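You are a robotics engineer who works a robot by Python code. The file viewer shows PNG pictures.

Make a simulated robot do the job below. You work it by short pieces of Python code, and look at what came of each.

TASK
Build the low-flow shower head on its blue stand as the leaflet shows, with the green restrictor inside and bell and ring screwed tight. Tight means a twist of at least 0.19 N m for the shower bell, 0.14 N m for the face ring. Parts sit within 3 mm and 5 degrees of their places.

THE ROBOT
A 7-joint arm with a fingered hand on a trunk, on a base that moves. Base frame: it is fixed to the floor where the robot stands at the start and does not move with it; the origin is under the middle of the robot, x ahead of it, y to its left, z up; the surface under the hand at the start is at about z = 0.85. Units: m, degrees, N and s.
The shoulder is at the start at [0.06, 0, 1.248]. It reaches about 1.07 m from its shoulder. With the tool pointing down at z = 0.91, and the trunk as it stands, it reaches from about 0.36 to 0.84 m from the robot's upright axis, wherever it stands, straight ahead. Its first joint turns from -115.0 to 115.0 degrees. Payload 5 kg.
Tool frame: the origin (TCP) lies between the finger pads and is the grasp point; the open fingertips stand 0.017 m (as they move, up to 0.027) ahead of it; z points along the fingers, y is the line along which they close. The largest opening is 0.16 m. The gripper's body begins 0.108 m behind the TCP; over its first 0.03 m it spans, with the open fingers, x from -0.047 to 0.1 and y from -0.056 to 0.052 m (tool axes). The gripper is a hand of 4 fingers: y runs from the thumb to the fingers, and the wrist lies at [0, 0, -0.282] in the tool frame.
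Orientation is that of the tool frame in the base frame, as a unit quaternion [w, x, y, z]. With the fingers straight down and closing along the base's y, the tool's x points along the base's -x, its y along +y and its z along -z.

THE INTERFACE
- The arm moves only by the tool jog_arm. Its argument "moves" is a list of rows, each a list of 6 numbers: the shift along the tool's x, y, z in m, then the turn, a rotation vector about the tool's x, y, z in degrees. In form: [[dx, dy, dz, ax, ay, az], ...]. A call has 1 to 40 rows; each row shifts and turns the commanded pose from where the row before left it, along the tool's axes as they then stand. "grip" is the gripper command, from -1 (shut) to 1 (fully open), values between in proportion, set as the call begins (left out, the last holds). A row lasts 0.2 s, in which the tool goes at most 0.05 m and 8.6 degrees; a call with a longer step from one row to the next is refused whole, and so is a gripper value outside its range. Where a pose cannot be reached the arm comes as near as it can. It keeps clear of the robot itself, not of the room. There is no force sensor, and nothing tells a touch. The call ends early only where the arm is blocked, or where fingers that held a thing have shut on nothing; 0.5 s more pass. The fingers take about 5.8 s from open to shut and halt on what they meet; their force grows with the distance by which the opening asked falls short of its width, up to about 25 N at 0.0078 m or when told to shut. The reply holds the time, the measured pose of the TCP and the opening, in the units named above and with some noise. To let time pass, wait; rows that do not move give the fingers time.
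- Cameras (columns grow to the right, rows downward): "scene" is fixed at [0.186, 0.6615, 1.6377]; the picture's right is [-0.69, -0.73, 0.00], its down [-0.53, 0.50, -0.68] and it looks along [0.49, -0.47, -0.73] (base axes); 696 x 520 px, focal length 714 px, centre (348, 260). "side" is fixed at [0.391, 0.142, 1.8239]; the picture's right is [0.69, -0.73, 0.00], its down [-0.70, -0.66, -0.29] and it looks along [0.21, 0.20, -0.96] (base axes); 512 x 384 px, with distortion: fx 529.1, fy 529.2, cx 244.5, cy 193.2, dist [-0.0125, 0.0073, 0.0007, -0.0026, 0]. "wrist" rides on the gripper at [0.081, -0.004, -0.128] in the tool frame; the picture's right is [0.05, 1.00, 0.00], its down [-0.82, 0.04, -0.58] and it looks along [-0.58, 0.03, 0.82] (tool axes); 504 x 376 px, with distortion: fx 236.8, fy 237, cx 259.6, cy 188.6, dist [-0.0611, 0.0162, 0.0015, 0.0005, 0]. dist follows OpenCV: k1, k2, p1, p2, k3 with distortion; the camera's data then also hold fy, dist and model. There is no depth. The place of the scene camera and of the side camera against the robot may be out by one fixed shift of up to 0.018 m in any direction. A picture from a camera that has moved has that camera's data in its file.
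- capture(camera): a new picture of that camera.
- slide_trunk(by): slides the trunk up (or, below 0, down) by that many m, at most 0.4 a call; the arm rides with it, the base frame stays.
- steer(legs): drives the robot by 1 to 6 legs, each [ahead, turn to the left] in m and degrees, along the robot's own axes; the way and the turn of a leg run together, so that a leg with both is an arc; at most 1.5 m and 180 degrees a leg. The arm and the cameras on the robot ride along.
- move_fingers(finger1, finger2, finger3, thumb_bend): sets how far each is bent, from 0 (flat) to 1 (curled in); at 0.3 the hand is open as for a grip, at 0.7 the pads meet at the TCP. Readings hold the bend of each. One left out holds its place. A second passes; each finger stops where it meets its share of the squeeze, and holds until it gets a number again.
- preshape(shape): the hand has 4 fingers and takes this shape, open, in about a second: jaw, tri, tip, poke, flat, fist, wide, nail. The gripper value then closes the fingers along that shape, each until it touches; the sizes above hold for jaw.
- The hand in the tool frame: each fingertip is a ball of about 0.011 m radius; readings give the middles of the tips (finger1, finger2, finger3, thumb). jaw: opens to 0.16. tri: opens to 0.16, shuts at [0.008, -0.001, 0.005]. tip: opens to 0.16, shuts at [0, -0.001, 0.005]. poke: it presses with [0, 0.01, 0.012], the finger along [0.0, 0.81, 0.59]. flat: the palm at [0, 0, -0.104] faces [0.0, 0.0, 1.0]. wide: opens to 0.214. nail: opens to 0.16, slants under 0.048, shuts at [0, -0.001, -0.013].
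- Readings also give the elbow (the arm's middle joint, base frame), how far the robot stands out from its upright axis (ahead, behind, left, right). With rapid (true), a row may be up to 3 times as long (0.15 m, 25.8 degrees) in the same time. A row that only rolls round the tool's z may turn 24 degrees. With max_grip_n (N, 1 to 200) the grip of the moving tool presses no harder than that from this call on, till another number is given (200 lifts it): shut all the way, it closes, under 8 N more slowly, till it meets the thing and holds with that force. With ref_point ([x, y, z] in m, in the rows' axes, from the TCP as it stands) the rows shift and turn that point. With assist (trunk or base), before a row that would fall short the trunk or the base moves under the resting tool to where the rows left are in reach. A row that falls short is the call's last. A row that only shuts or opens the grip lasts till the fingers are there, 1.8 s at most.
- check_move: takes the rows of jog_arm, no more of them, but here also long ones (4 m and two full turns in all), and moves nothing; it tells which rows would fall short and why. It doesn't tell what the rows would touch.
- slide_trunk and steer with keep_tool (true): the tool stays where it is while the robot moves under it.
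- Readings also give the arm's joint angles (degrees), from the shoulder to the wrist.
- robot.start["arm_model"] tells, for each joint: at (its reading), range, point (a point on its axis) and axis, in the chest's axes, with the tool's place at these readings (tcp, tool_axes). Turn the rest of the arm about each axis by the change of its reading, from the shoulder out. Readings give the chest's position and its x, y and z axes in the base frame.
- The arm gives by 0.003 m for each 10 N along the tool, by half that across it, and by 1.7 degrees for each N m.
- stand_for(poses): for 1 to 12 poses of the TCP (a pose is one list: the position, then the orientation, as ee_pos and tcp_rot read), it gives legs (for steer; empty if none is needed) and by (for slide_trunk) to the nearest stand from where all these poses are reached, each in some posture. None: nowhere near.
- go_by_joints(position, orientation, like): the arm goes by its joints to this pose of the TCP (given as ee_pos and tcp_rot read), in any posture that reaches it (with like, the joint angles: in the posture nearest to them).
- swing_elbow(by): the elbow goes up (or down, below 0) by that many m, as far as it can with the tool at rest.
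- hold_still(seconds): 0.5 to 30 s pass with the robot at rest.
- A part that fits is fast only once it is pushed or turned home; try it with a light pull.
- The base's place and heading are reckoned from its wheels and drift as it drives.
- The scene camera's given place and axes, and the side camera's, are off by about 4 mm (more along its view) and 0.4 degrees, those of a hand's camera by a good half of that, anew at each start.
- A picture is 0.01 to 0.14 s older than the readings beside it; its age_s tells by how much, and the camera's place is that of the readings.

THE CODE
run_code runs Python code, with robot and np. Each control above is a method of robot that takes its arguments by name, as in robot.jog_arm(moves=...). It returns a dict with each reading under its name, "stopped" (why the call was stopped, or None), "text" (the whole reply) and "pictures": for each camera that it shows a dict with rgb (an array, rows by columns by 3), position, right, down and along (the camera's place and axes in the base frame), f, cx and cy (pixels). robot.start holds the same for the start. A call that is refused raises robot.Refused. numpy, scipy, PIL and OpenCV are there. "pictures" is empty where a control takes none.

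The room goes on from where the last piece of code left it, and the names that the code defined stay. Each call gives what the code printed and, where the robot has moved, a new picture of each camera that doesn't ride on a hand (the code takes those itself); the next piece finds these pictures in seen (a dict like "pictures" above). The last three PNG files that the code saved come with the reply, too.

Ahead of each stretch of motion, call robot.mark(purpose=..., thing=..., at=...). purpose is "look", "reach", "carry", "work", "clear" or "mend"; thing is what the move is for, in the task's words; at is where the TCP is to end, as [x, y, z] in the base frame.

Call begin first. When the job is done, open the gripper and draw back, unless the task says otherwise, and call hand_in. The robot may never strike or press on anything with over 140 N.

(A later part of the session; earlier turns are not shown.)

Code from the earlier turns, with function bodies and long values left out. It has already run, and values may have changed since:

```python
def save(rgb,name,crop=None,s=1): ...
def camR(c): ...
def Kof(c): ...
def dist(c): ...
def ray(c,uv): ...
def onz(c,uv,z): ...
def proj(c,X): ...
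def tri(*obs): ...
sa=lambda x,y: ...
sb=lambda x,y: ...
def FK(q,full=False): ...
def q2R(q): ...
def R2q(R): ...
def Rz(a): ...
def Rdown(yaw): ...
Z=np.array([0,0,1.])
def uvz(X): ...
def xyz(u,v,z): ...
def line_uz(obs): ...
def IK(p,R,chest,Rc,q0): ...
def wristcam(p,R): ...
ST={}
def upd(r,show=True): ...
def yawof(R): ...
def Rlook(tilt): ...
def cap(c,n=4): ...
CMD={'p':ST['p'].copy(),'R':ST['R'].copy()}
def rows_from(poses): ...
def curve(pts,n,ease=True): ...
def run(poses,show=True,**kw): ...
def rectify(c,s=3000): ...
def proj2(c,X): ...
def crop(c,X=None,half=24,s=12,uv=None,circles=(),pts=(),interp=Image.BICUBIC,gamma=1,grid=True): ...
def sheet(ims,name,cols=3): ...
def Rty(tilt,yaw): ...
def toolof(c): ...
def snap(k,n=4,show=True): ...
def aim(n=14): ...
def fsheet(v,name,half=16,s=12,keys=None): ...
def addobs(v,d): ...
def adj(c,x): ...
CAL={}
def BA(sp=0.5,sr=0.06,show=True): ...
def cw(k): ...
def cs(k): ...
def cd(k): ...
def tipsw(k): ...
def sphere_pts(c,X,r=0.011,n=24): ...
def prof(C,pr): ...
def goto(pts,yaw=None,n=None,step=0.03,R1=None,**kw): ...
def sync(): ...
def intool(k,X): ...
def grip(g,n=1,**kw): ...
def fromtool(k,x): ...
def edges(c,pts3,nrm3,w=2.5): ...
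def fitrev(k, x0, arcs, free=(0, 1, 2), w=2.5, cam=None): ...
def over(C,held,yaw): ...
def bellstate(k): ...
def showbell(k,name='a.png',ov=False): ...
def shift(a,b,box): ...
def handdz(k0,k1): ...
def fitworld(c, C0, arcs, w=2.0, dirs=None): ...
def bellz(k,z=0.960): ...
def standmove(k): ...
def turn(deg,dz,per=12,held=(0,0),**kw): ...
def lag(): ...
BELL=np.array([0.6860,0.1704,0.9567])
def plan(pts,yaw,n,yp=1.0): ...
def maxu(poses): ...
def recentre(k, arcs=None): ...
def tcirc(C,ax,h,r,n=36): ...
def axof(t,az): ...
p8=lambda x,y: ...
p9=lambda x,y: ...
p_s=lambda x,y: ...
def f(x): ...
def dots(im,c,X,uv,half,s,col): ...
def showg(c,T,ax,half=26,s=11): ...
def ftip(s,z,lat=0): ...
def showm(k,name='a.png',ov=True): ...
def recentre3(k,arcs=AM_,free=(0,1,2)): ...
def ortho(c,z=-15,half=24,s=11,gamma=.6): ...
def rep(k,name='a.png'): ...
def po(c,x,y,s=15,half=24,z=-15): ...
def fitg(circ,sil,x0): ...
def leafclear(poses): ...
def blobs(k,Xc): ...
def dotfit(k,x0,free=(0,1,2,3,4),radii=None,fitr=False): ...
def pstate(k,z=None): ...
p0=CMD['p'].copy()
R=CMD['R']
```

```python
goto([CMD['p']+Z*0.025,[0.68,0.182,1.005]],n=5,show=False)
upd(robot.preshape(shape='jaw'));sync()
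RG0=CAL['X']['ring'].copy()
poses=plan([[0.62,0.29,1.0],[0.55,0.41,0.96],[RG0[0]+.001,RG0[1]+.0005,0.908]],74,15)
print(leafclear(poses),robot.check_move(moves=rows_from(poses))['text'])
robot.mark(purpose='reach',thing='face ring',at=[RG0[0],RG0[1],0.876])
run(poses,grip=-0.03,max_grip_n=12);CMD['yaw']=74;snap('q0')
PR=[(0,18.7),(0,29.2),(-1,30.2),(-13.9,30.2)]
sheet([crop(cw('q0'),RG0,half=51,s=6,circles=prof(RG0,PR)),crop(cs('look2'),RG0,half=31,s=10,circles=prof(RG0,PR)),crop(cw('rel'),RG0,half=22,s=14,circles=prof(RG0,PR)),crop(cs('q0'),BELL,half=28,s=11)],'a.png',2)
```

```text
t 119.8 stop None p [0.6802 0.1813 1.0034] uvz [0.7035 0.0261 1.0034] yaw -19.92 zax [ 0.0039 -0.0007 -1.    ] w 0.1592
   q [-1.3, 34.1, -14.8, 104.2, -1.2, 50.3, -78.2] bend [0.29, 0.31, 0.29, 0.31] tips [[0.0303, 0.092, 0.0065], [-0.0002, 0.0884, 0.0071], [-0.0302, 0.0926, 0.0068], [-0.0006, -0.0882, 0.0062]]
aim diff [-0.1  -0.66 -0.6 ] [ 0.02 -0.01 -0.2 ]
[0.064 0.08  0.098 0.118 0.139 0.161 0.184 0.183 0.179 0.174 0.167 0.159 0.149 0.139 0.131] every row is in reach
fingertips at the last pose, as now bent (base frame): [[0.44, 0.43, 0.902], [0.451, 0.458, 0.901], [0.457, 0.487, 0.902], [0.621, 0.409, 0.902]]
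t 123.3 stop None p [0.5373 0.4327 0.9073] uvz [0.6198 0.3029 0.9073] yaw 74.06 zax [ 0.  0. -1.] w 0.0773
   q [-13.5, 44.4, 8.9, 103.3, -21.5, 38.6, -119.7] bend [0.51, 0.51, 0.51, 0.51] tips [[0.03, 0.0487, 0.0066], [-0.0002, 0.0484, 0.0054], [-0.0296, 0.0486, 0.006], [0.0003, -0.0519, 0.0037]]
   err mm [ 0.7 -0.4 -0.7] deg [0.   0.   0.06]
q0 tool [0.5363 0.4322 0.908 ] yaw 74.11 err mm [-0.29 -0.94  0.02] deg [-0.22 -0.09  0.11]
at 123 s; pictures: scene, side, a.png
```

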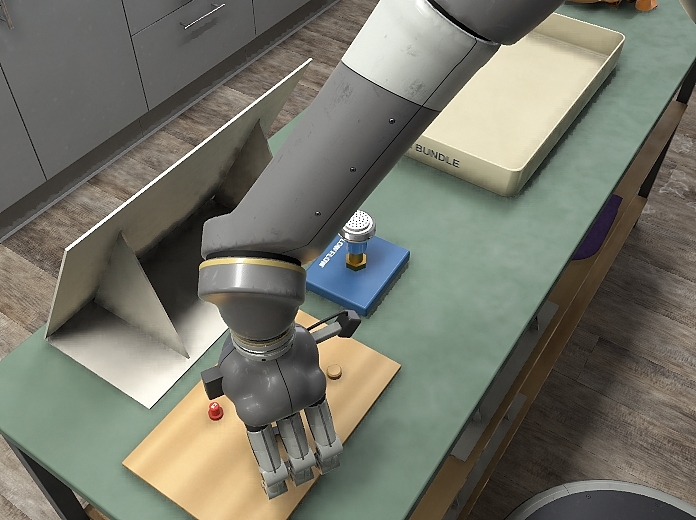

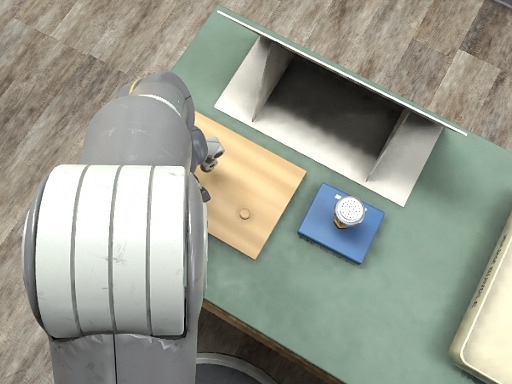

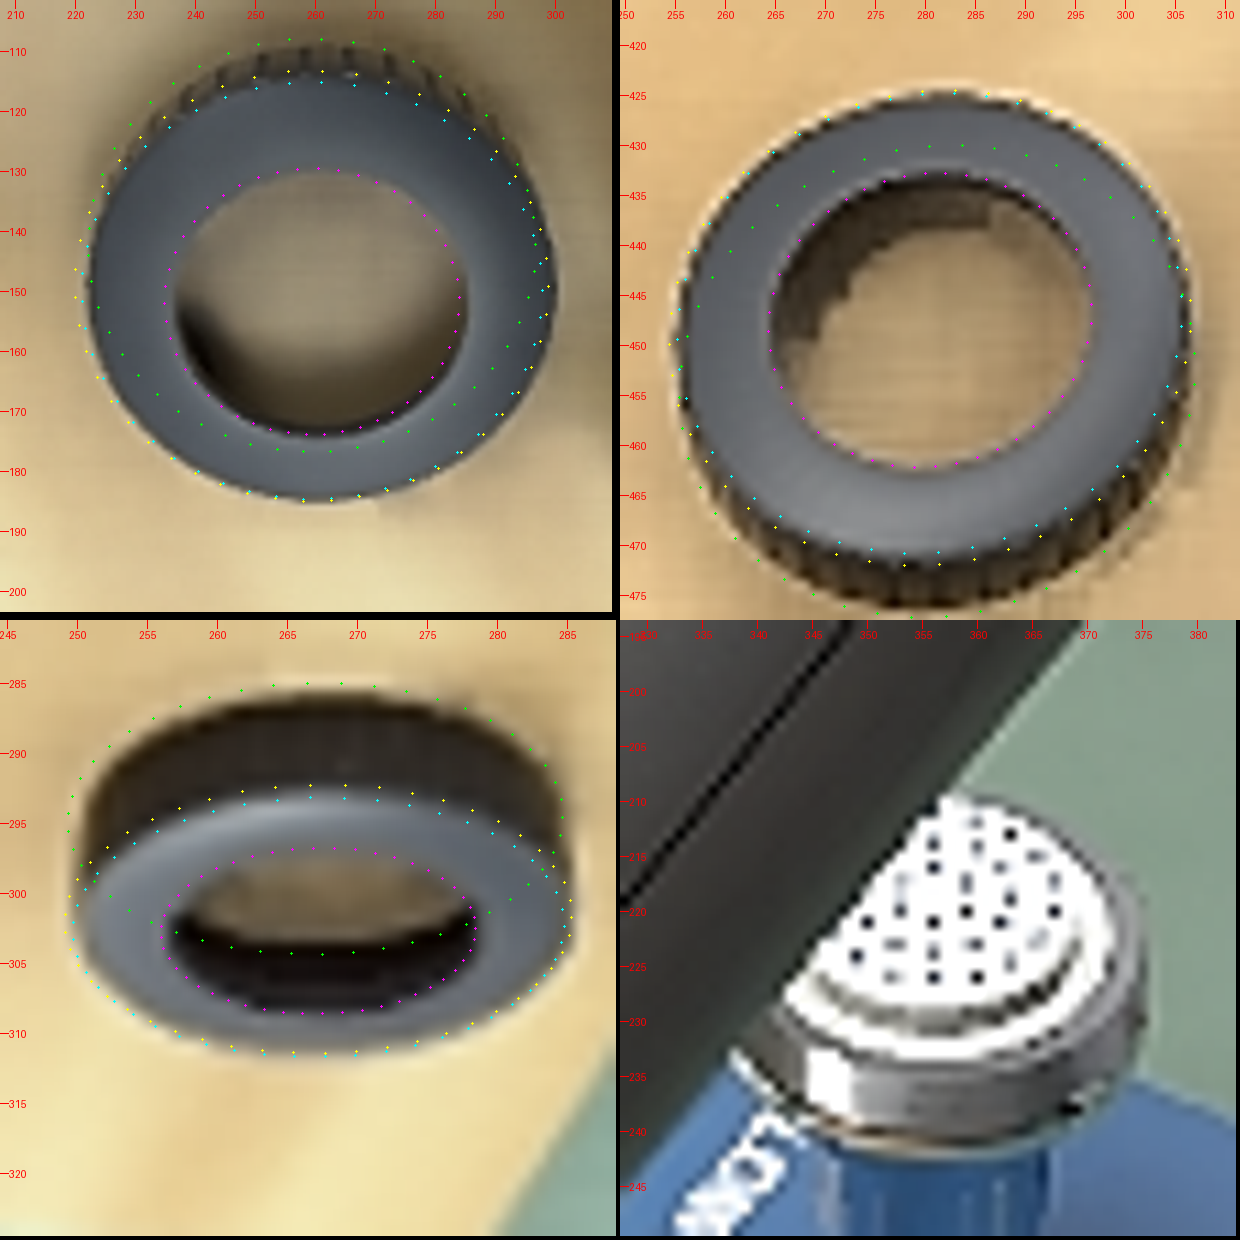

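```python
AR=[(0,18.7,0,355),(-0.5,29.8,110,250)]
x=fitrev('q0',intool('q0',RG0),AR,free=(0,1));print(intool('q0',RG0)*1e3,x,fitrev('q0',intool('q0',RG0),AR))
d=CMD['R']@np.array([x[0][0]-0.5,x[0][1]+0.5,0])*1e-3
goto([CMD['p'][0]+d[0],CMD['p'][1]+d[1],0.8785],n=6,grip=-0.1);snap('q1')
print(intool('q1',RG0)*1e3,fitrev('q1',intool('q1',RG0),AR,free=(0,1)),fitrev('q1',intool('q1',RG0),AR))
sheet([crop(cw('q1'),uv=(260,175),half=84,s=5),crop(cs('q1'),RG0,half=60,s=7)],'a.png')
```

```text
[-0.3438  0.891  35.0811] (array([-0.71,  2.14, 35.08,  0.  ,  0.  ]), 0.1, 146) (array([-0.51,  2.13, 34.77,  0.  ,  0.  ]), 0.1, 146)
t 124.7 stop None p [0.535  0.4343 0.877 ] uvz [0.6179 0.305  0.877 ] yaw 73.9 zax [-0.0016 -0.0012 -1.    ] w 0.0713
   q [-14.1, 47.8, 8.4, 102.7, -21.5, 35.4, -117.7] bend [0.52, 0.52, 0.52, 0.52] tips [[0.0296, 0.0469, 0.0072], [0.0, 0.0452, 0.0057], [-0.0302, 0.0471, 0.0062], [-0.0005, -0.0476, 0.0032]]
   err mm [ 0.6 -0.7 -1.5] deg [-0.07  0.09 -0.1 ]
q1 tool [0.5347 0.4337 0.8788] yaw 73.96 err mm [ 0.3  -1.34  0.26] deg [-0.16  0.06 -0.04]
[ 0.7457 -1.1647  5.8274] (array([-0.03, -0.86,  5.83,  0.  ,  0.  ]), 0.1, 152) (array([ 0.16, -0.86,  5.56,  0.  ,  0.  ]), 0.11, 152)
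at 125 s; pictures: scene, side, a.png
```

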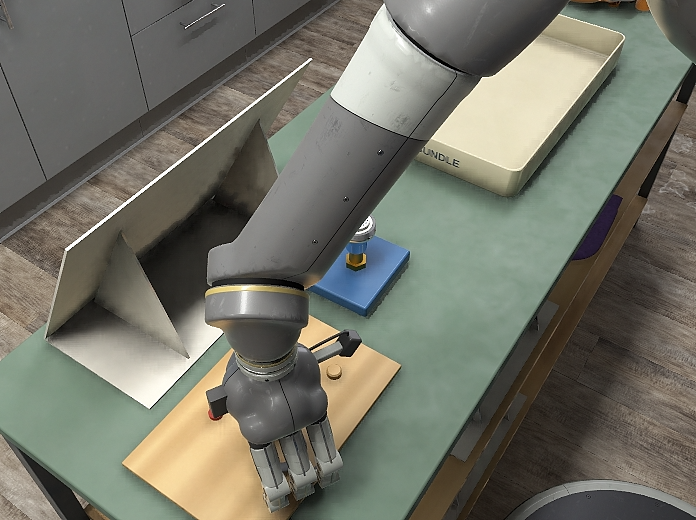

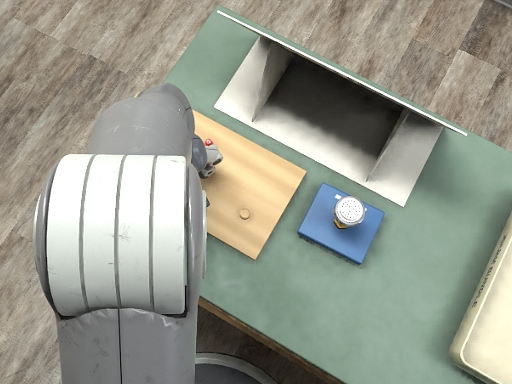

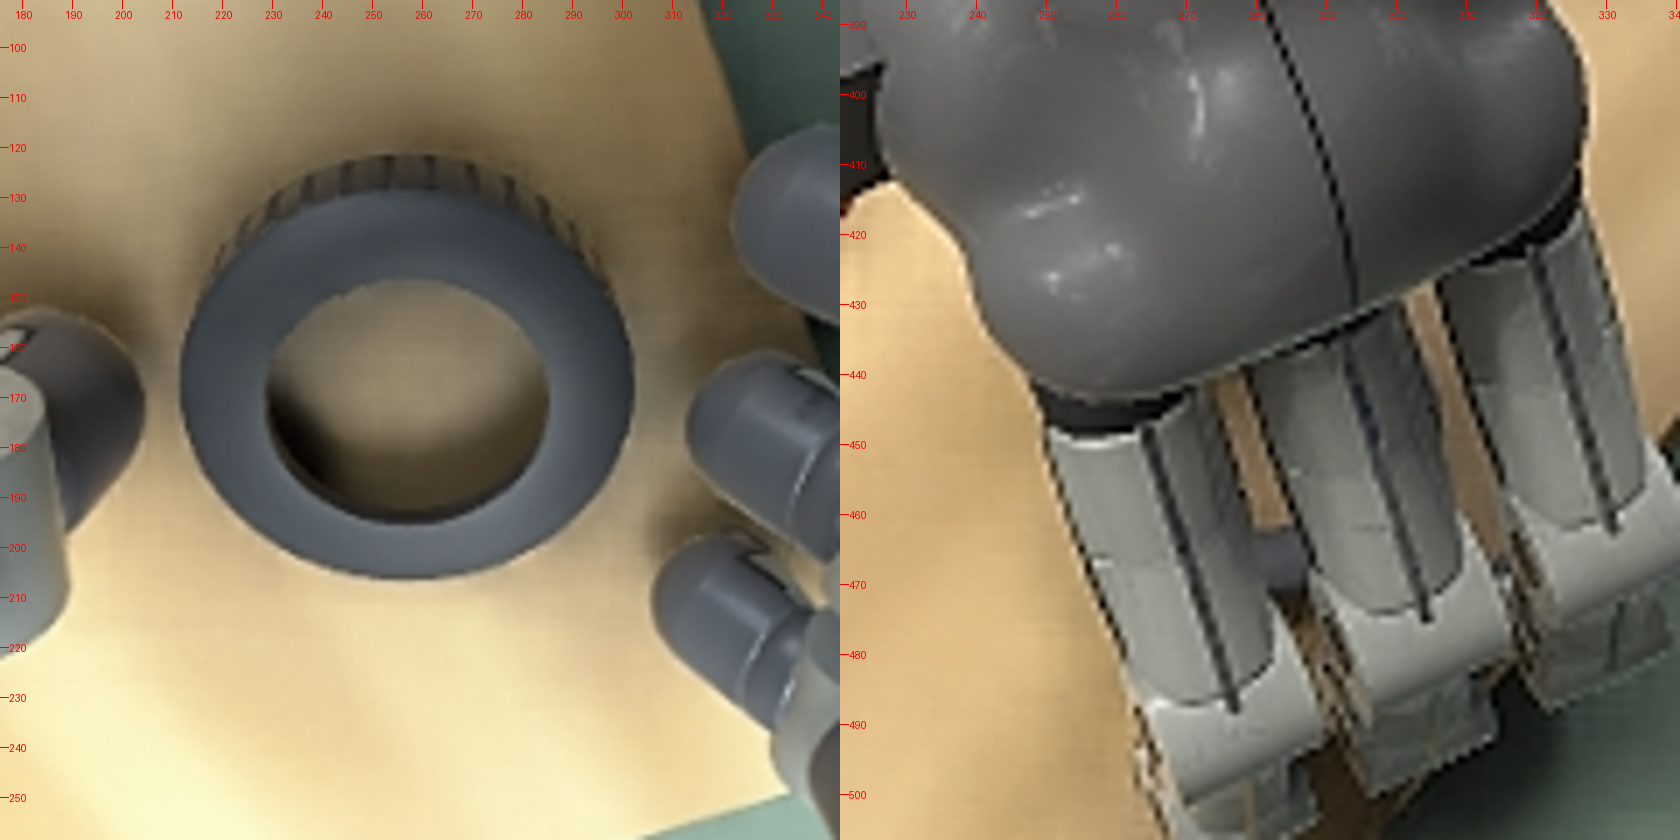

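```python
run([(CMD['p']-Z*0.001,CMD['R'])]*2,grip=-1,max_grip_n=12);snap('q2')
RT=np.array([0.0002,-0.0009,0.0047]);AR=[(0,18.7,0,355),(-0.5,29.8,150,250)]
x=fitrev('q2',RT,AR,free=(0,1,2,3,4));print(x,fitrev('q2',RT,AR))
robot.mark(purpose='carry',thing='face ring',at=[BELL[0],BELL[1],0.969])
goto(CMD['p']+Z*0.018,n=3);snap('q3');print(fitrev('q3',RT,AR,free=(0,1,2,3,4)),fitrev('q3',RT,AR))
print('flat ref',fitrev('q1',intool('q1',RG0),AR,free=(0,1,2,3,4)))
sheet([crop(cw('q2'),uv=(260,175),half=84,s=5),crop(cw('q3'),uv=(260,175),half=84,s=5)],'a.png')
```

```text
t 125.6 stop None p [0.5347 0.4339 0.8777] uvz [0.6175 0.3047 0.8777] yaw 73.9 zax [-0.0028  0.0004 -1.    ] w 0.0576
   q [-13.9, 47.8, 8.6, 102.6, -21.4, 35.5, -117.9] bend [0.53, 0.55, 0.56, 0.57] tips [[0.0302, 0.0452, 0.0078], [-0.0005, 0.0407, 0.0066], [-0.0303, 0.0385, 0.0055], [-0.0003, -0.0398, 0.0046]]
   err mm [ 0.3 -1.1  0.2] deg [ 0.02  0.16 -0.1 ]
q2 tool [0.5329 0.4342 0.8779] yaw 73.97 err mm [-1.57 -0.87  0.39] deg [-0.08  0.3  -0.03]
(array([0.77, 0.79, 4.92, 0.36, 0.4 ]), 0.11, 139) (array([0.62, 0.79, 5.21, 0.  , 0.  ]), 0.11, 139)
t 126.7 stop None p [0.5355 0.4347 0.8943] uvz [0.6185 0.3053 0.8943] yaw 73.9 zax [-0.0004 -0.0028 -1.    ] w 0.0506
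   q [-13.8, 45.8, 8.9, 103.2, -21.7, 37.1, -118.2] bend [0.53, 0.55, 0.64, 0.57] tips [[0.0302, 0.0452, 0.0078], [-0.0005, 0.0407, 0.0066], [-0.0298, 0.0223, 0.0069], [-0.0003, -0.039, 0.0048]]
   err mm [ 1.1 -0.3 -1.2] deg [-0.16  0.02 -0.1 ]
q3 tool [0.5358 0.4341 0.8948] yaw 73.92 err mm [ 1.42 -0.88 -0.71] deg [-0.08 -0.02 -0.08]
(array([-0.28,  2.16,  7.93,  1.62, -1.48]), 0.18, 117) (array([0.33, 2.  , 6.46, 0.  , 0.  ]), 0.12, 106)
flat ref (array([ 0.45, -0.85,  4.99,  0.11,  0.56]), 0.11, 135)
at 127 s; pictures: scene, side, a.png
```

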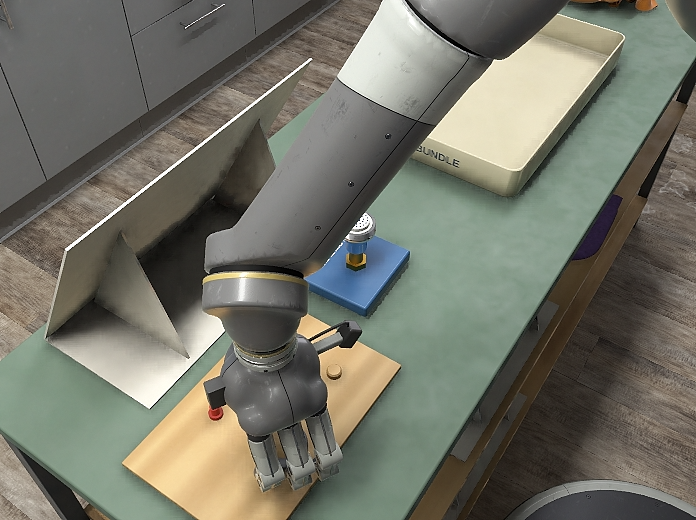

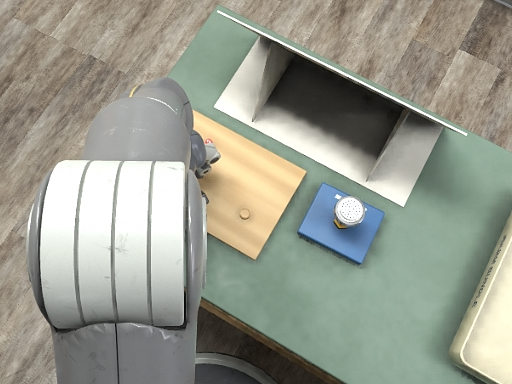

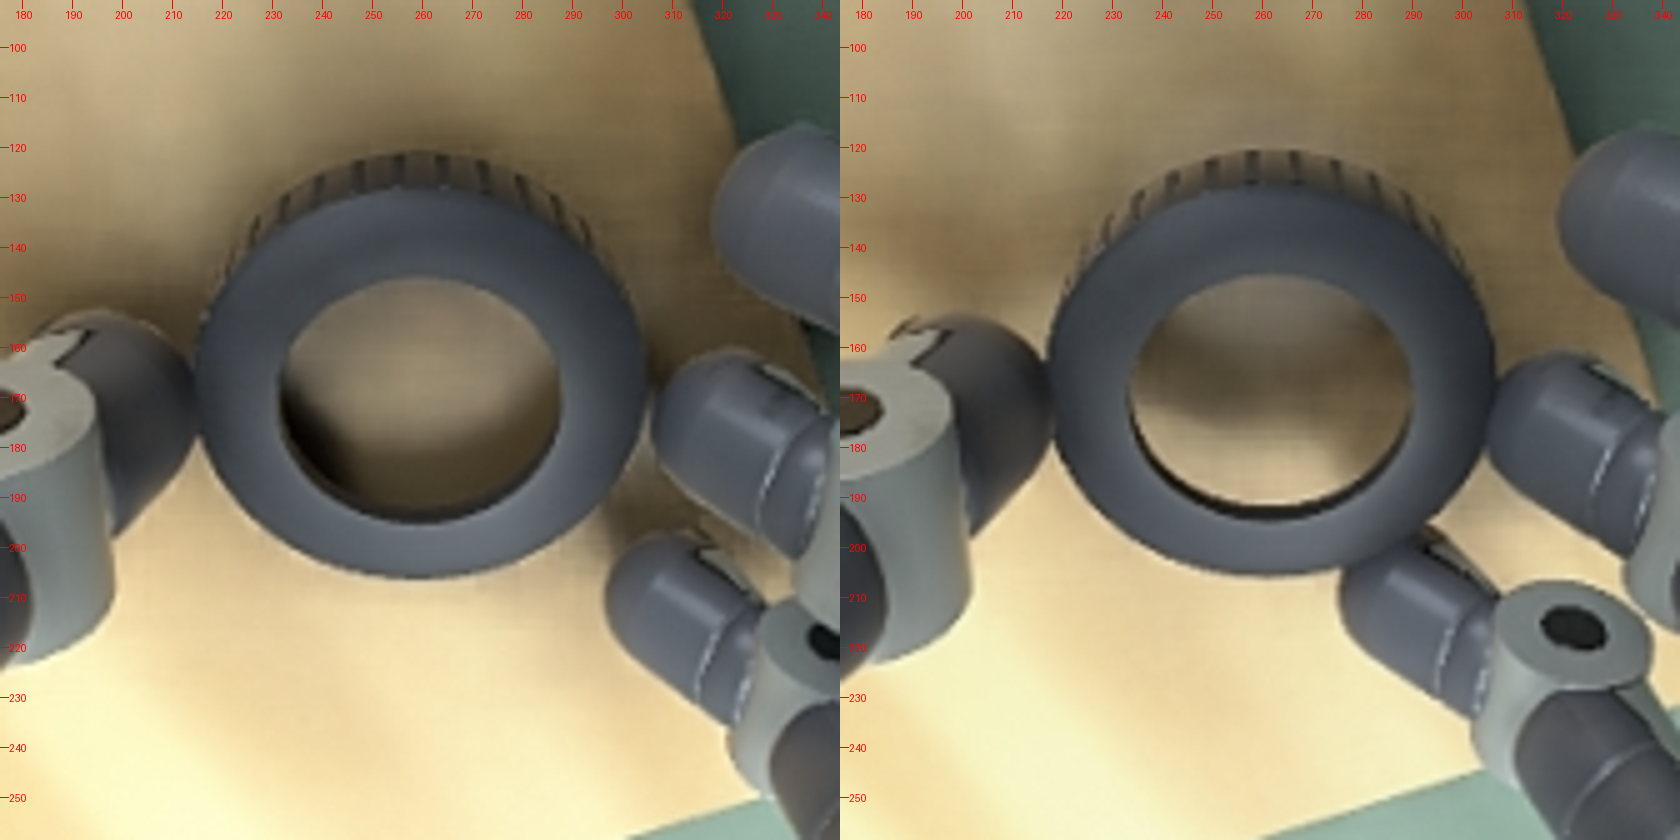

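```python
grip(-1,max_grip_n=12);snap('q4');RT=np.array([0.0005,0.002,0.006])
print(fitrev('q4',RT,AR,free=(0,1,2,3,4)),fitrev('q4',RT,AR))
sheet([crop(cw('q4'),uv=(260,175),half=84,s=5)],'a.png')
```

```text
t 127.3 stop stopped in row 1: the held thing left the tool; the commanded pose is now the measured one p [0.5354 0.4347 0.8944] uvz [0.6184 0.3053 0.8944] yaw 73.9 zax [-0.0032 -0.0024 -1.    ] w 0.0348
   q [-13.8, 45.9, 8.9, 103.1, -21.7, 37.1, -118.3] bend [0.57, 0.59, 0.67, 0.62] tips [[0.0301, 0.0375, 0.0055], [0.0005, 0.0314, 0.006], [-0.0301, 0.0161, 0.0063], [-0.0005, -0.0281, 0.0036]]
t: 127.3
ee_pos: [0.5354, 0.4347, 0.8944]
tcp_rot: [-0.002, -0.601, 0.799, 0.0]
width: 0.0348
shape: jaw
bend: [0.57, 0.59, 0.67, 0.62]
fingertips: [[0.0301, 0.0375, 0.0055], [0.0005, 0.0314, 0.006], [-0.0301, 0.0161, 0.0063], [-0.0005, -0.0281, 0.0036]]
joint angles: [-13.8, 45.9, 8.9, 103.1, -21.7, 37.1, -118.3]
elbow: [0.3922, 0.2434, 1.4892]
joints allow a turn about the tool's z of: [360.0, -80.0]
trunk travel left (down, up): [-0.857, 0.133]
robot x, y, heading: [0.1039, 0.0239, 24.6]
stands out: [0.639, 0.302, 0.345, 0.345]
chest position: [0.1017, 0.0224, 1.2475]
chest axes: [[0.908, 0.4191, -0.0001], [-0.4191, 0.908, -0.0001], [0.0, 0.0002, 1.0]]
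stopped in row 1: the held thing left the tool; the commanded pose is now the measured one
   err mm [ 1.  -0.3 -1.1] deg [-0.14  0.18 -0.1 ]
q4 tool [0.5357 0.4342 0.8948] yaw 73.93 err mm [ 1.27 -0.8  -0.7 ] deg [-0.09 -0.01 -0.07]
(array([ 5.82,  2.51, -7.91,  8.08, 18.33]), 0.14, 43) (array([ 5.71,  1.81, -0.94,  0.  ,  0.  ]), 0.54, 32)
at 129 s; pictures: scene, side, a.png
```

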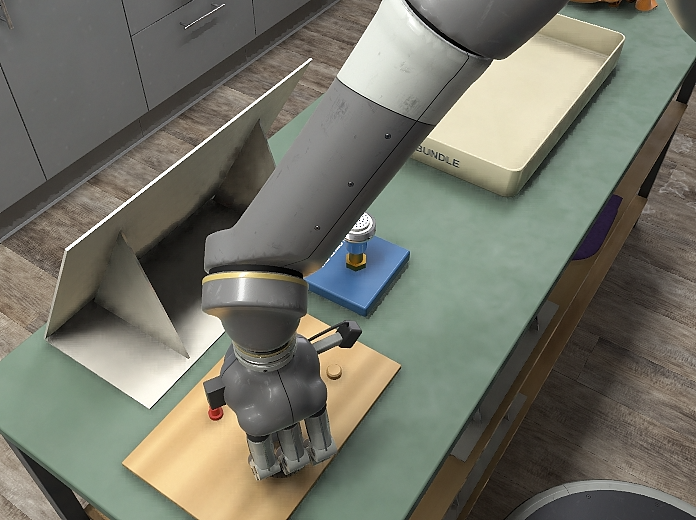

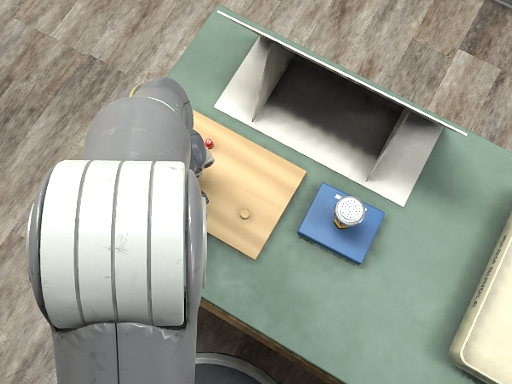

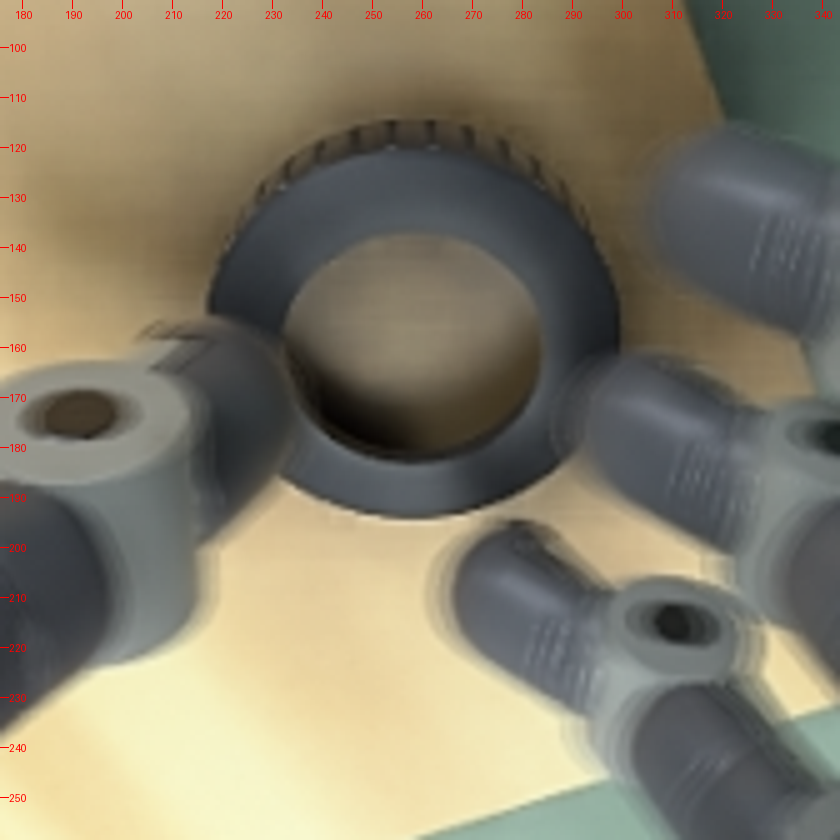

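```python
robot.mark(purpose='mend',thing='face ring',at=[RG0[0],RG0[1],0.879])
r=upd(robot.jog_arm(moves=[[0,0,0,0,0,0]],grip=-0.1))
if r['width']<0.068: r=upd(robot.jog_arm(moves=[[0,0,0,0,0,0]]))
sync();snap('q5')
x=fitrev('q5',[0.0005,-0.0005,0.022],AR);print(x,fitrev('q5',[0.0005,-0.0005,0.022],AR,free=(0,1,2,3,4)))
x=x[0]
goto(CMD['p']+CMD['R']@np.array([x[0]-0.7,x[1]+0.3,x[2]-6.4])*1e-3,n=5);snap('q6')
print(fitrev('q6',[0.0005,-0.0005,0.006],AR))
sheet([crop(cw('q6'),uv=(260,175),half=84,s=5)],'a.png')
```

```text
t 129.7 stop None p [0.5354 0.4347 0.8944] uvz [0.6184 0.3053 0.8944] yaw 73.9 zax [-0.0032 -0.0024 -1.    ] w 0.071
   q [-13.8, 45.9, 8.9, 103.1, -21.7, 37.1, -118.3] bend [0.52, 0.52, 0.52, 0.52] tips [[0.0296, 0.0465, 0.0065], [-0.0007, 0.0461, 0.0065], [-0.0297, 0.0461, 0.007], [0.0005, -0.048, 0.0037]]
aim diff [ 0.96 -0.84 -0.96] [-0.1  -0.02 -0.1 ]
q5 tool [0.5357 0.4342 0.8949] yaw 73.93 err mm [0.32 0.04 0.34] deg [0.01 0.01 0.03]
(array([-0.72, -0.09, 22.04,  0.  ,  0.  ]), 0.1, 133) (array([-0.54, -0.06, 21.66,  0.24,  0.41]), 0.11, 133)
t 131.0 stop None p [0.5365 0.4354 0.8776] uvz [0.6196 0.3057 0.8776] yaw 73.9 zax [-0.0032 -0.0024 -1.    ] w 0.071
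   q [-14.0, 47.9, 8.6, 102.4, -21.8, 35.7, -117.5] bend [0.52, 0.52, 0.52, 0.52] tips [[0.0296, 0.0465, 0.0065], [-0.0007, 0.0461, 0.0065], [-0.0297, 0.0461, 0.007], [0.0005, -0.048, 0.0037]]
   err mm [ 0.9 -0.2 -1.3] deg [-0.14  0.18 -0.1 ]
q6 tool [0.5345 0.4353 0.8777] yaw 74.01 err mm [-1.11 -0.29 -1.17] deg [-0.12  0.04  0.01]
(array([0.71, 0.22, 6.13, 0.  , 0.  ]), 0.11, 136)
at 131 s; pictures: scene, side, a.png
```

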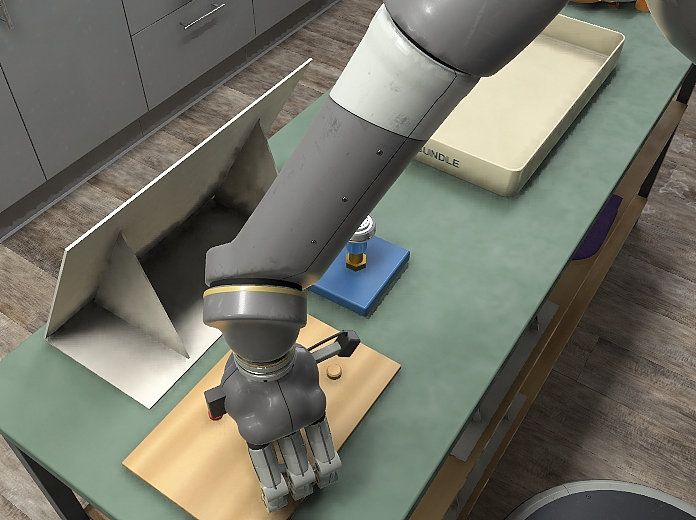

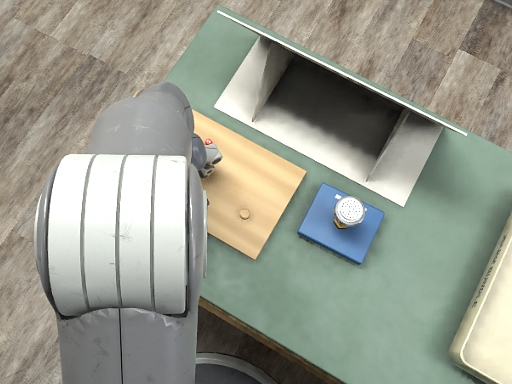

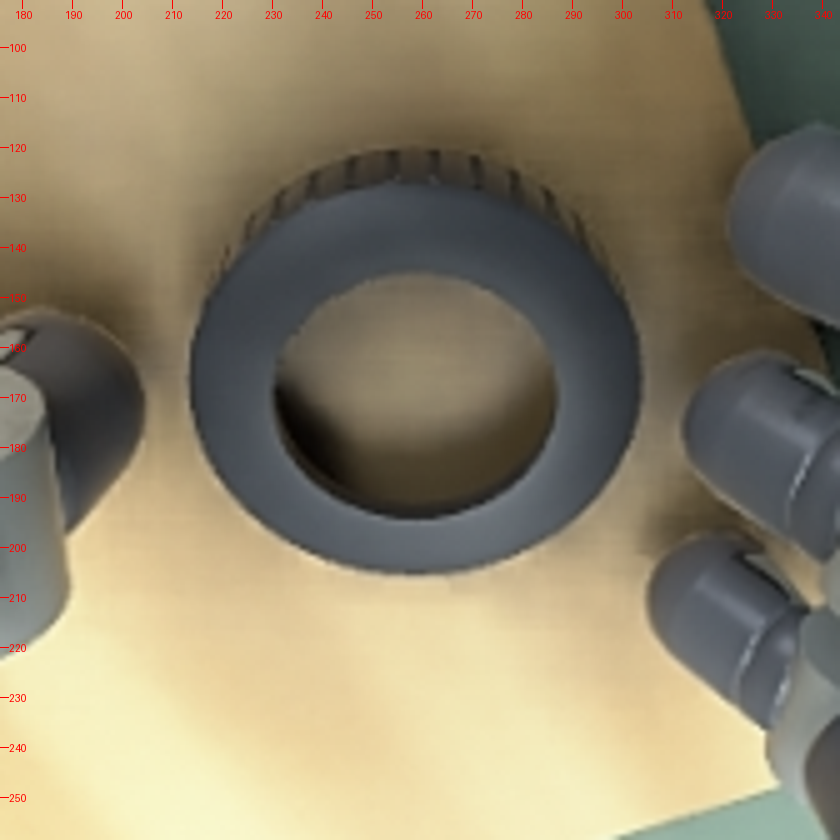

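```python
grip(-1,max_grip_n=12);snap('q7');RT=np.array([0.0007,0.0,0.006])
AR=[(0,18.7,0,355),(-0.5,29.8,160,250)]
print(fitrev('q7',RT,AR,free=(0,1,2,3,4)),fitrev('q7',RT,AR))
sheet([crop(cw('q7'),uv=(260,175),half=84,s=5)],'a.png')
```

```text
t 133.5 stop None p [0.5366 0.4353 0.8778] uvz [0.6197 0.3056 0.8778] yaw 73.9 zax [-0.0032 -0.0024 -1.    ] w 0.0426
   q [-14.0, 47.9, 8.6, 102.4, -21.8, 35.7, -117.5] bend [0.63, 0.57, 0.66, 0.57] tips [[0.0304, 0.0236, 0.0069], [0.0005, 0.0364, 0.0074], [-0.0303, 0.0179, 0.0069], [0.0002, -0.0402, 0.0037]]
   err mm [ 1.  -0.3 -1.1] deg [-0.14  0.18 -0.1 ]
q7 tool [0.5347 0.4352 0.8779] yaw 73.98 err mm [-0.93 -0.36 -1.04] deg [-0.1   0.03 -0.02]
(array([ 0.94, -0.4 ,  5.4 ,  0.37,  0.54]), 0.11, 130) (array([ 0.73, -0.41,  5.79,  0.  ,  0.  ]), 0.11, 130)
at 134 s; pictures: scene, side, a.png
```

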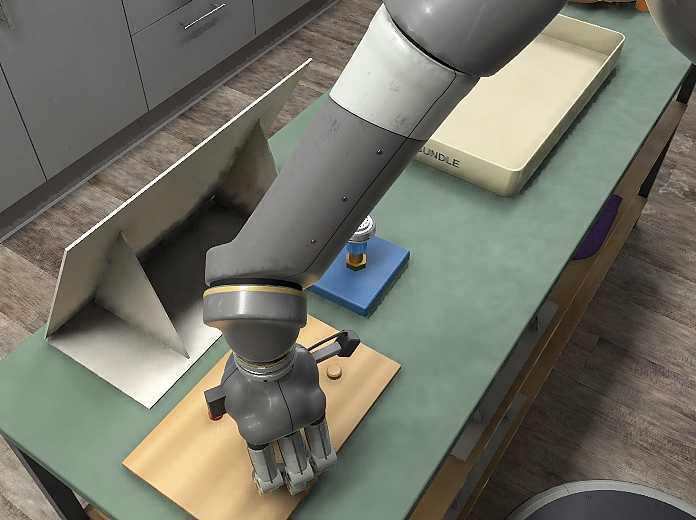

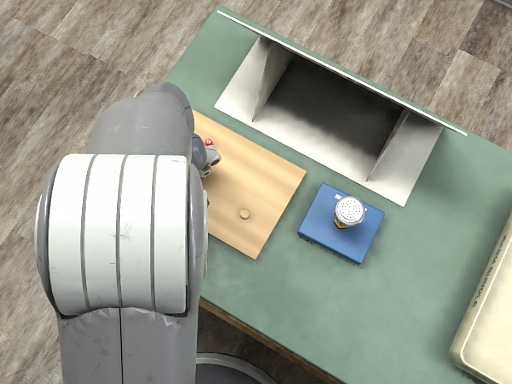

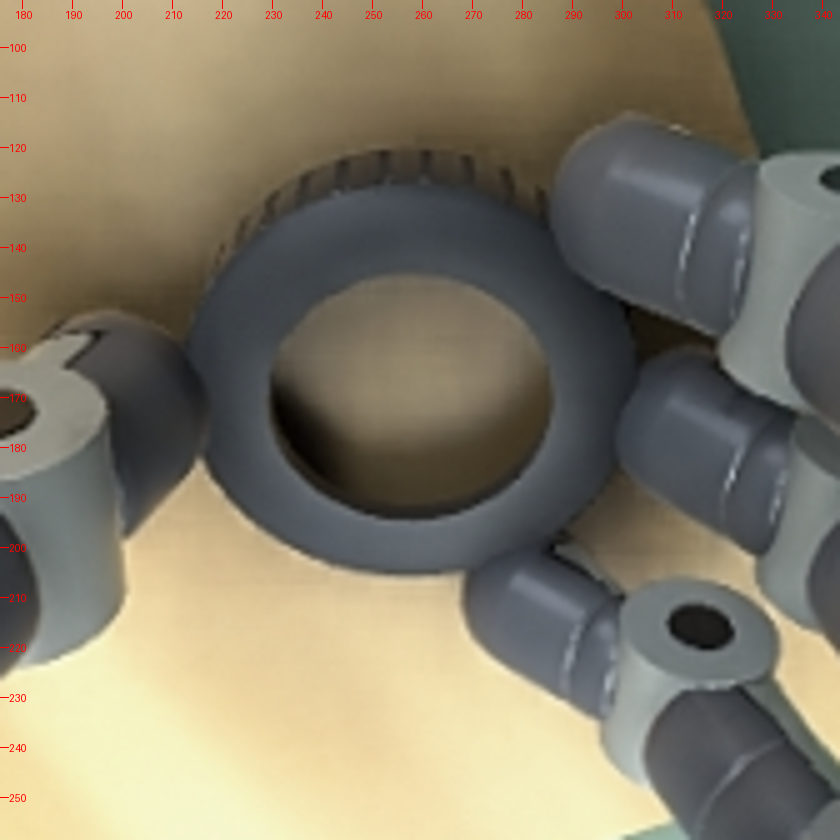

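```python
robot.mark(purpose='carry',thing='face ring',at=[BELL[0],BELL[1],0.969])
goto(CMD['p']+Z*0.008,n=3);snap('q8')
print(fitrev('q8',RT,AR,free=(0,1,2,3,4)),fitrev('q8',RT,AR),fitrev('q8',RT,AR,free=(1,2)),fitrev('q7',RT,AR,free=(1,2)))
sheet([crop(cw('q8'),uv=(260,175),half=84,s=5)],'a.png')
```

```text
t 134.4 stop None p [0.5354 0.4351 0.8848] uvz [0.6185 0.3057 0.8848] yaw 73.9 zax [-0.0032 -0.0024 -1.    ] w 0.0421
   q [-13.9, 46.9, 8.8, 102.8, -21.9, 36.3, -117.7] bend [0.63, 0.57, 0.66, 0.57] tips [[0.0304, 0.0236, 0.0069], [0.0005, 0.0364, 0.0074], [-0.0303, 0.0179, 0.0069], [0.0002, -0.0402, 0.0037]]
   err mm [-0.2 -0.5 -2.1] deg [-0.14  0.18 -0.1 ]
q8 tool [0.534  0.4346 0.8854] yaw 73.97 err mm [-1.56 -0.97 -1.47] deg [-0.15 -0.08 -0.03]
(array([ 0.97, -0.62,  5.53,  0.14,  0.98]), 0.1, 130) (array([ 0.56, -0.61,  6.3 ,  0.  ,  0.  ]), 0.19, 130) (array([ 0.7 , -0.61,  6.1 ,  0.  ,  0.  ]), 0.11, 130) (array([ 0.7 , -0.41,  5.82,  0.  ,  0.  ]), 0.1, 130)
at 134 s; pictures: scene, side, a.png
```

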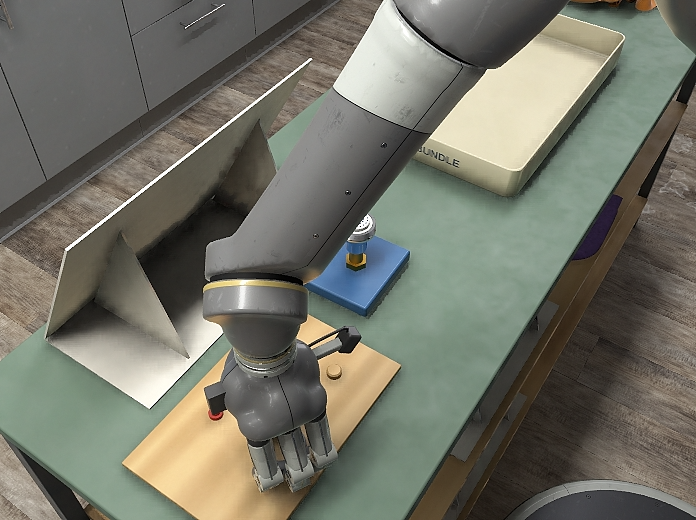

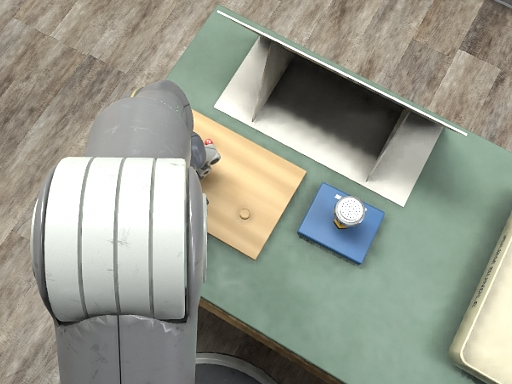

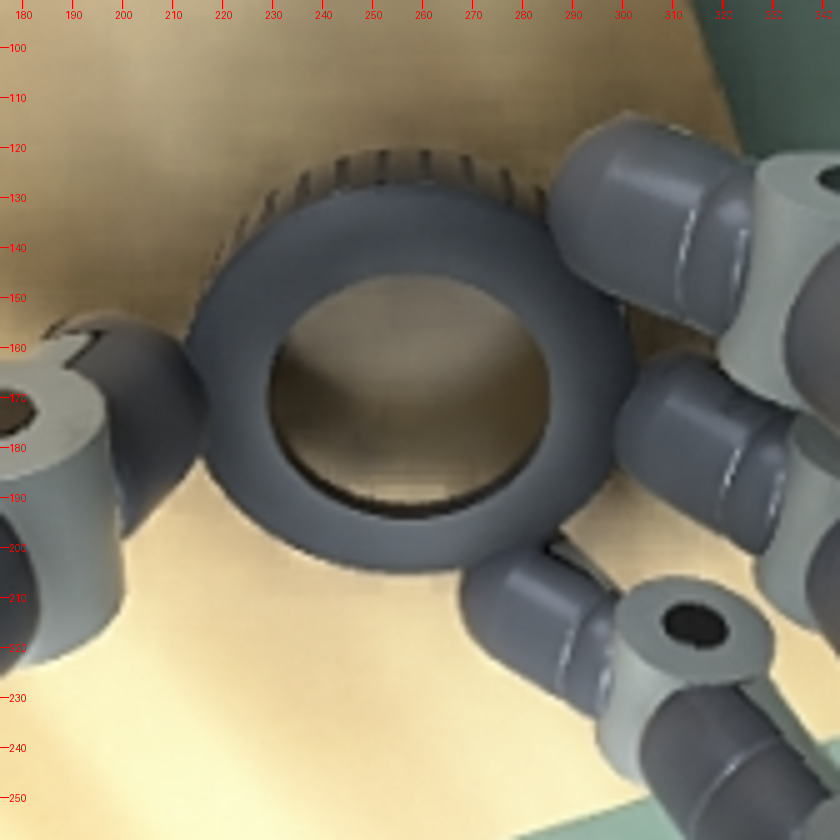

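```python
RT=np.array([0.0007,-0.0006,0.0061])
tg=over(BELL,[RT[0],RT[1],0.034],74)
poses=plan([[0.56,0.385,0.90],[0.615,0.29,0.965],[0.655,0.22,0.998],[0.682,0.178,0.998],tg],74,17)
run(poses[:5]);snap('q9');x=fitrev('q9',RT,AR,free=(1,2));print(x)
if x[0][2]<6.6 and not ST['r']['stopped']:
    run(poses[5:]);snap('s0')
    print(fitrev('s0',RT,AR,free=(0,1,2,3,4)),fitrev('s0',RT,AR,free=(1,2)))
    print(intool('s0',BELL+Z*.006)*1e3)
    sheet([crop(cw('s0'),uv=(260,165),half=60,s=7),crop(cs('s0'),BELL+Z*.01,half=42,s=10)],'a.png')
    print(dotfit('s0',intool('s0',BELL+Z*.006),free=(0,1,2)))
```

```text
t 135.9 stop None p [0.5701 0.3669 0.909 ] uvz [0.6372 0.2315 0.909 ] yaw 73.9 zax [-0.0016 -0.0012 -1.    ] w 0.0421
   q [-4.5, 42.5, 10.2, 107.5, -22.7, 36.1, -124.8] bend [0.63, 0.57, 0.66, 0.57] tips [[0.0304, 0.0236, 0.0069], [0.0005, 0.0364, 0.0074], [-0.0303, 0.0179, 0.0069], [0.0002, -0.0402, 0.0037]]
   err mm [0.2 0.1 0.2] deg [-0.07  0.09 -0.1 ]
q9 tool [0.5687 0.3653 0.9085] yaw 74.00 err mm [-1.17 -1.47 -0.37] deg [-0.01  0.09 -0.  ]
(array([ 0.7 , -0.61,  6.2 ,  0.  ,  0.  ]), 0.16, 113)
t 138.7 stop None p [0.6864 0.1698 0.9902] uvz [0.707  0.0135 0.9902] yaw 73.9 zax [-0.0032 -0.0024 -1.    ] w 0.0429
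   q [20.9, 35.7, 11.7, 103.6, -23.1, 48.7, -155.5] bend [0.63, 0.57, 0.66, 0.56] tips [[0.0304, 0.0236, 0.0069], [0.0002, 0.0361, 0.0065], [-0.0303, 0.0179, 0.0069], [0.0002, -0.0402, 0.0037]]
   err mm [ 0.8 -1.4 -0.5] deg [-0.14  0.18 -0.1 ]
s0 tool [0.6855 0.1706 0.9912] yaw 73.98 err mm [-0.12 -0.68  0.54] deg [-0.08  0.14 -0.02]
(array([ 0.52, -0.38,  6.07,  0.57,  0.5 ]), 0.22, 122) (array([ 0.7 , -0.44,  5.9 ,  0.  ,  0.  ]), 0.18, 124)
[-0.0479 -0.5814 28.5388]
(array([ 0.54, -0.1 , 28.2 ,  0.  ,  0.  ,  4.54,  9.56, 14.58, -0.04, -0.04, -0.04]), 0.112, 26)
at 139 s; pictures: scene, side, a.png
```

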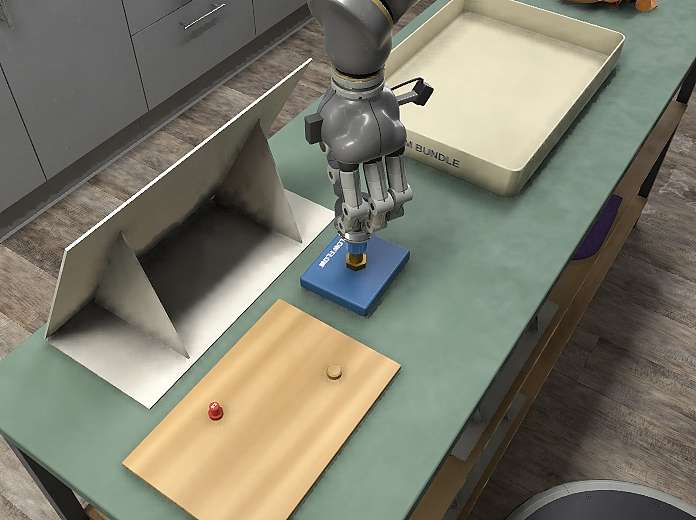

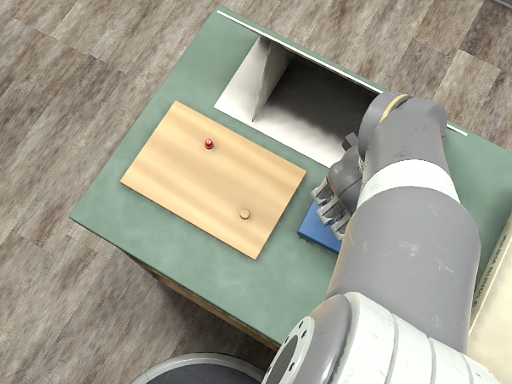

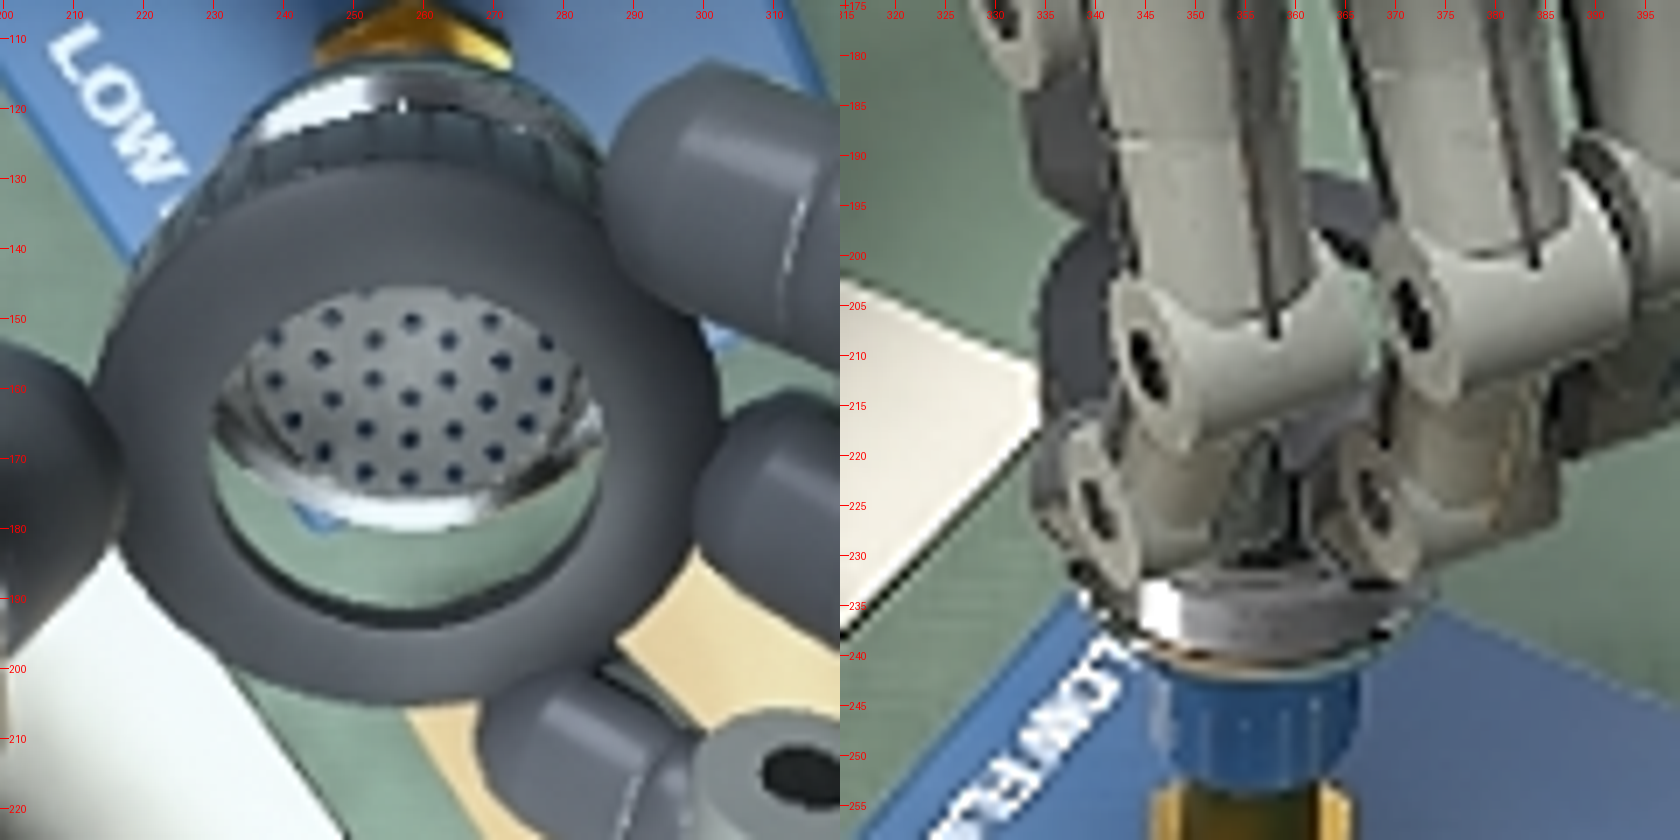

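```python
def rstate(k,pic=True):
    x=fitrev(k,RT,AR,free=(0,1,2,3,4));x2=fitrev(k,RT,AR,free=(1,2))
    pl=dotfit(k,intool(k,BELL+Z*.006)*[.3,.3,1]+[.0004,-.0003,0],free=(0,1,2))
    print(k,'ring',x[0],x2[0][:3],x2[1:],'plate',pl[0][:3],pl[1:],'aimz %.4f'%CMD['p'][2],'real z %.4f'%(BELL[2]+.006+pl[0][2]*1e-3),'lag %.2f'%lag())
    if pic: sheet([crop(cw(k),uv=(260,165),half=60,s=7),crop(cs(k),BELL,half=35,s=12)],'a.png')
    return x2[0],pl[0]
goto(CMD['p']+CMD['R']@np.array([0,0.0002,0.0135]),n=4);snap('s1');rstate('s1')
```

```text
t 139.8 stop None p [0.6866 0.1712 0.9765] uvz [0.7075 0.0148 0.9765] yaw 73.9 zax [-0.0032 -0.0024 -1.    ] w 0.0429
   q [20.7, 37.2, 11.5, 103.5, -23.1, 47.0, -154.5] bend [0.63, 0.57, 0.66, 0.56] tips [[0.0304, 0.0236, 0.0069], [0.0002, 0.0361, 0.0065], [-0.0303, 0.0179, 0.0069], [0.0002, -0.0402, 0.0037]]
   err mm [ 1.2 -0.1 -0.7] deg [-0.14  0.18 -0.1 ]
s1 tool [0.6867 0.1705 0.9767] yaw 73.90 err mm [ 1.28 -0.82 -0.52] deg [-0.15  0.01 -0.1 ]
s1 ring [ 0.21 -0.34  6.16  1.17  1.21] [ 0.7  -0.46  5.86] (0.21, 114) plate [ 0.52  0.41 14.34] (0.09, 36) aimz 0.9772 real z 0.9770 lag -0.10
at 140 s; pictures: scene, side, a.png
```

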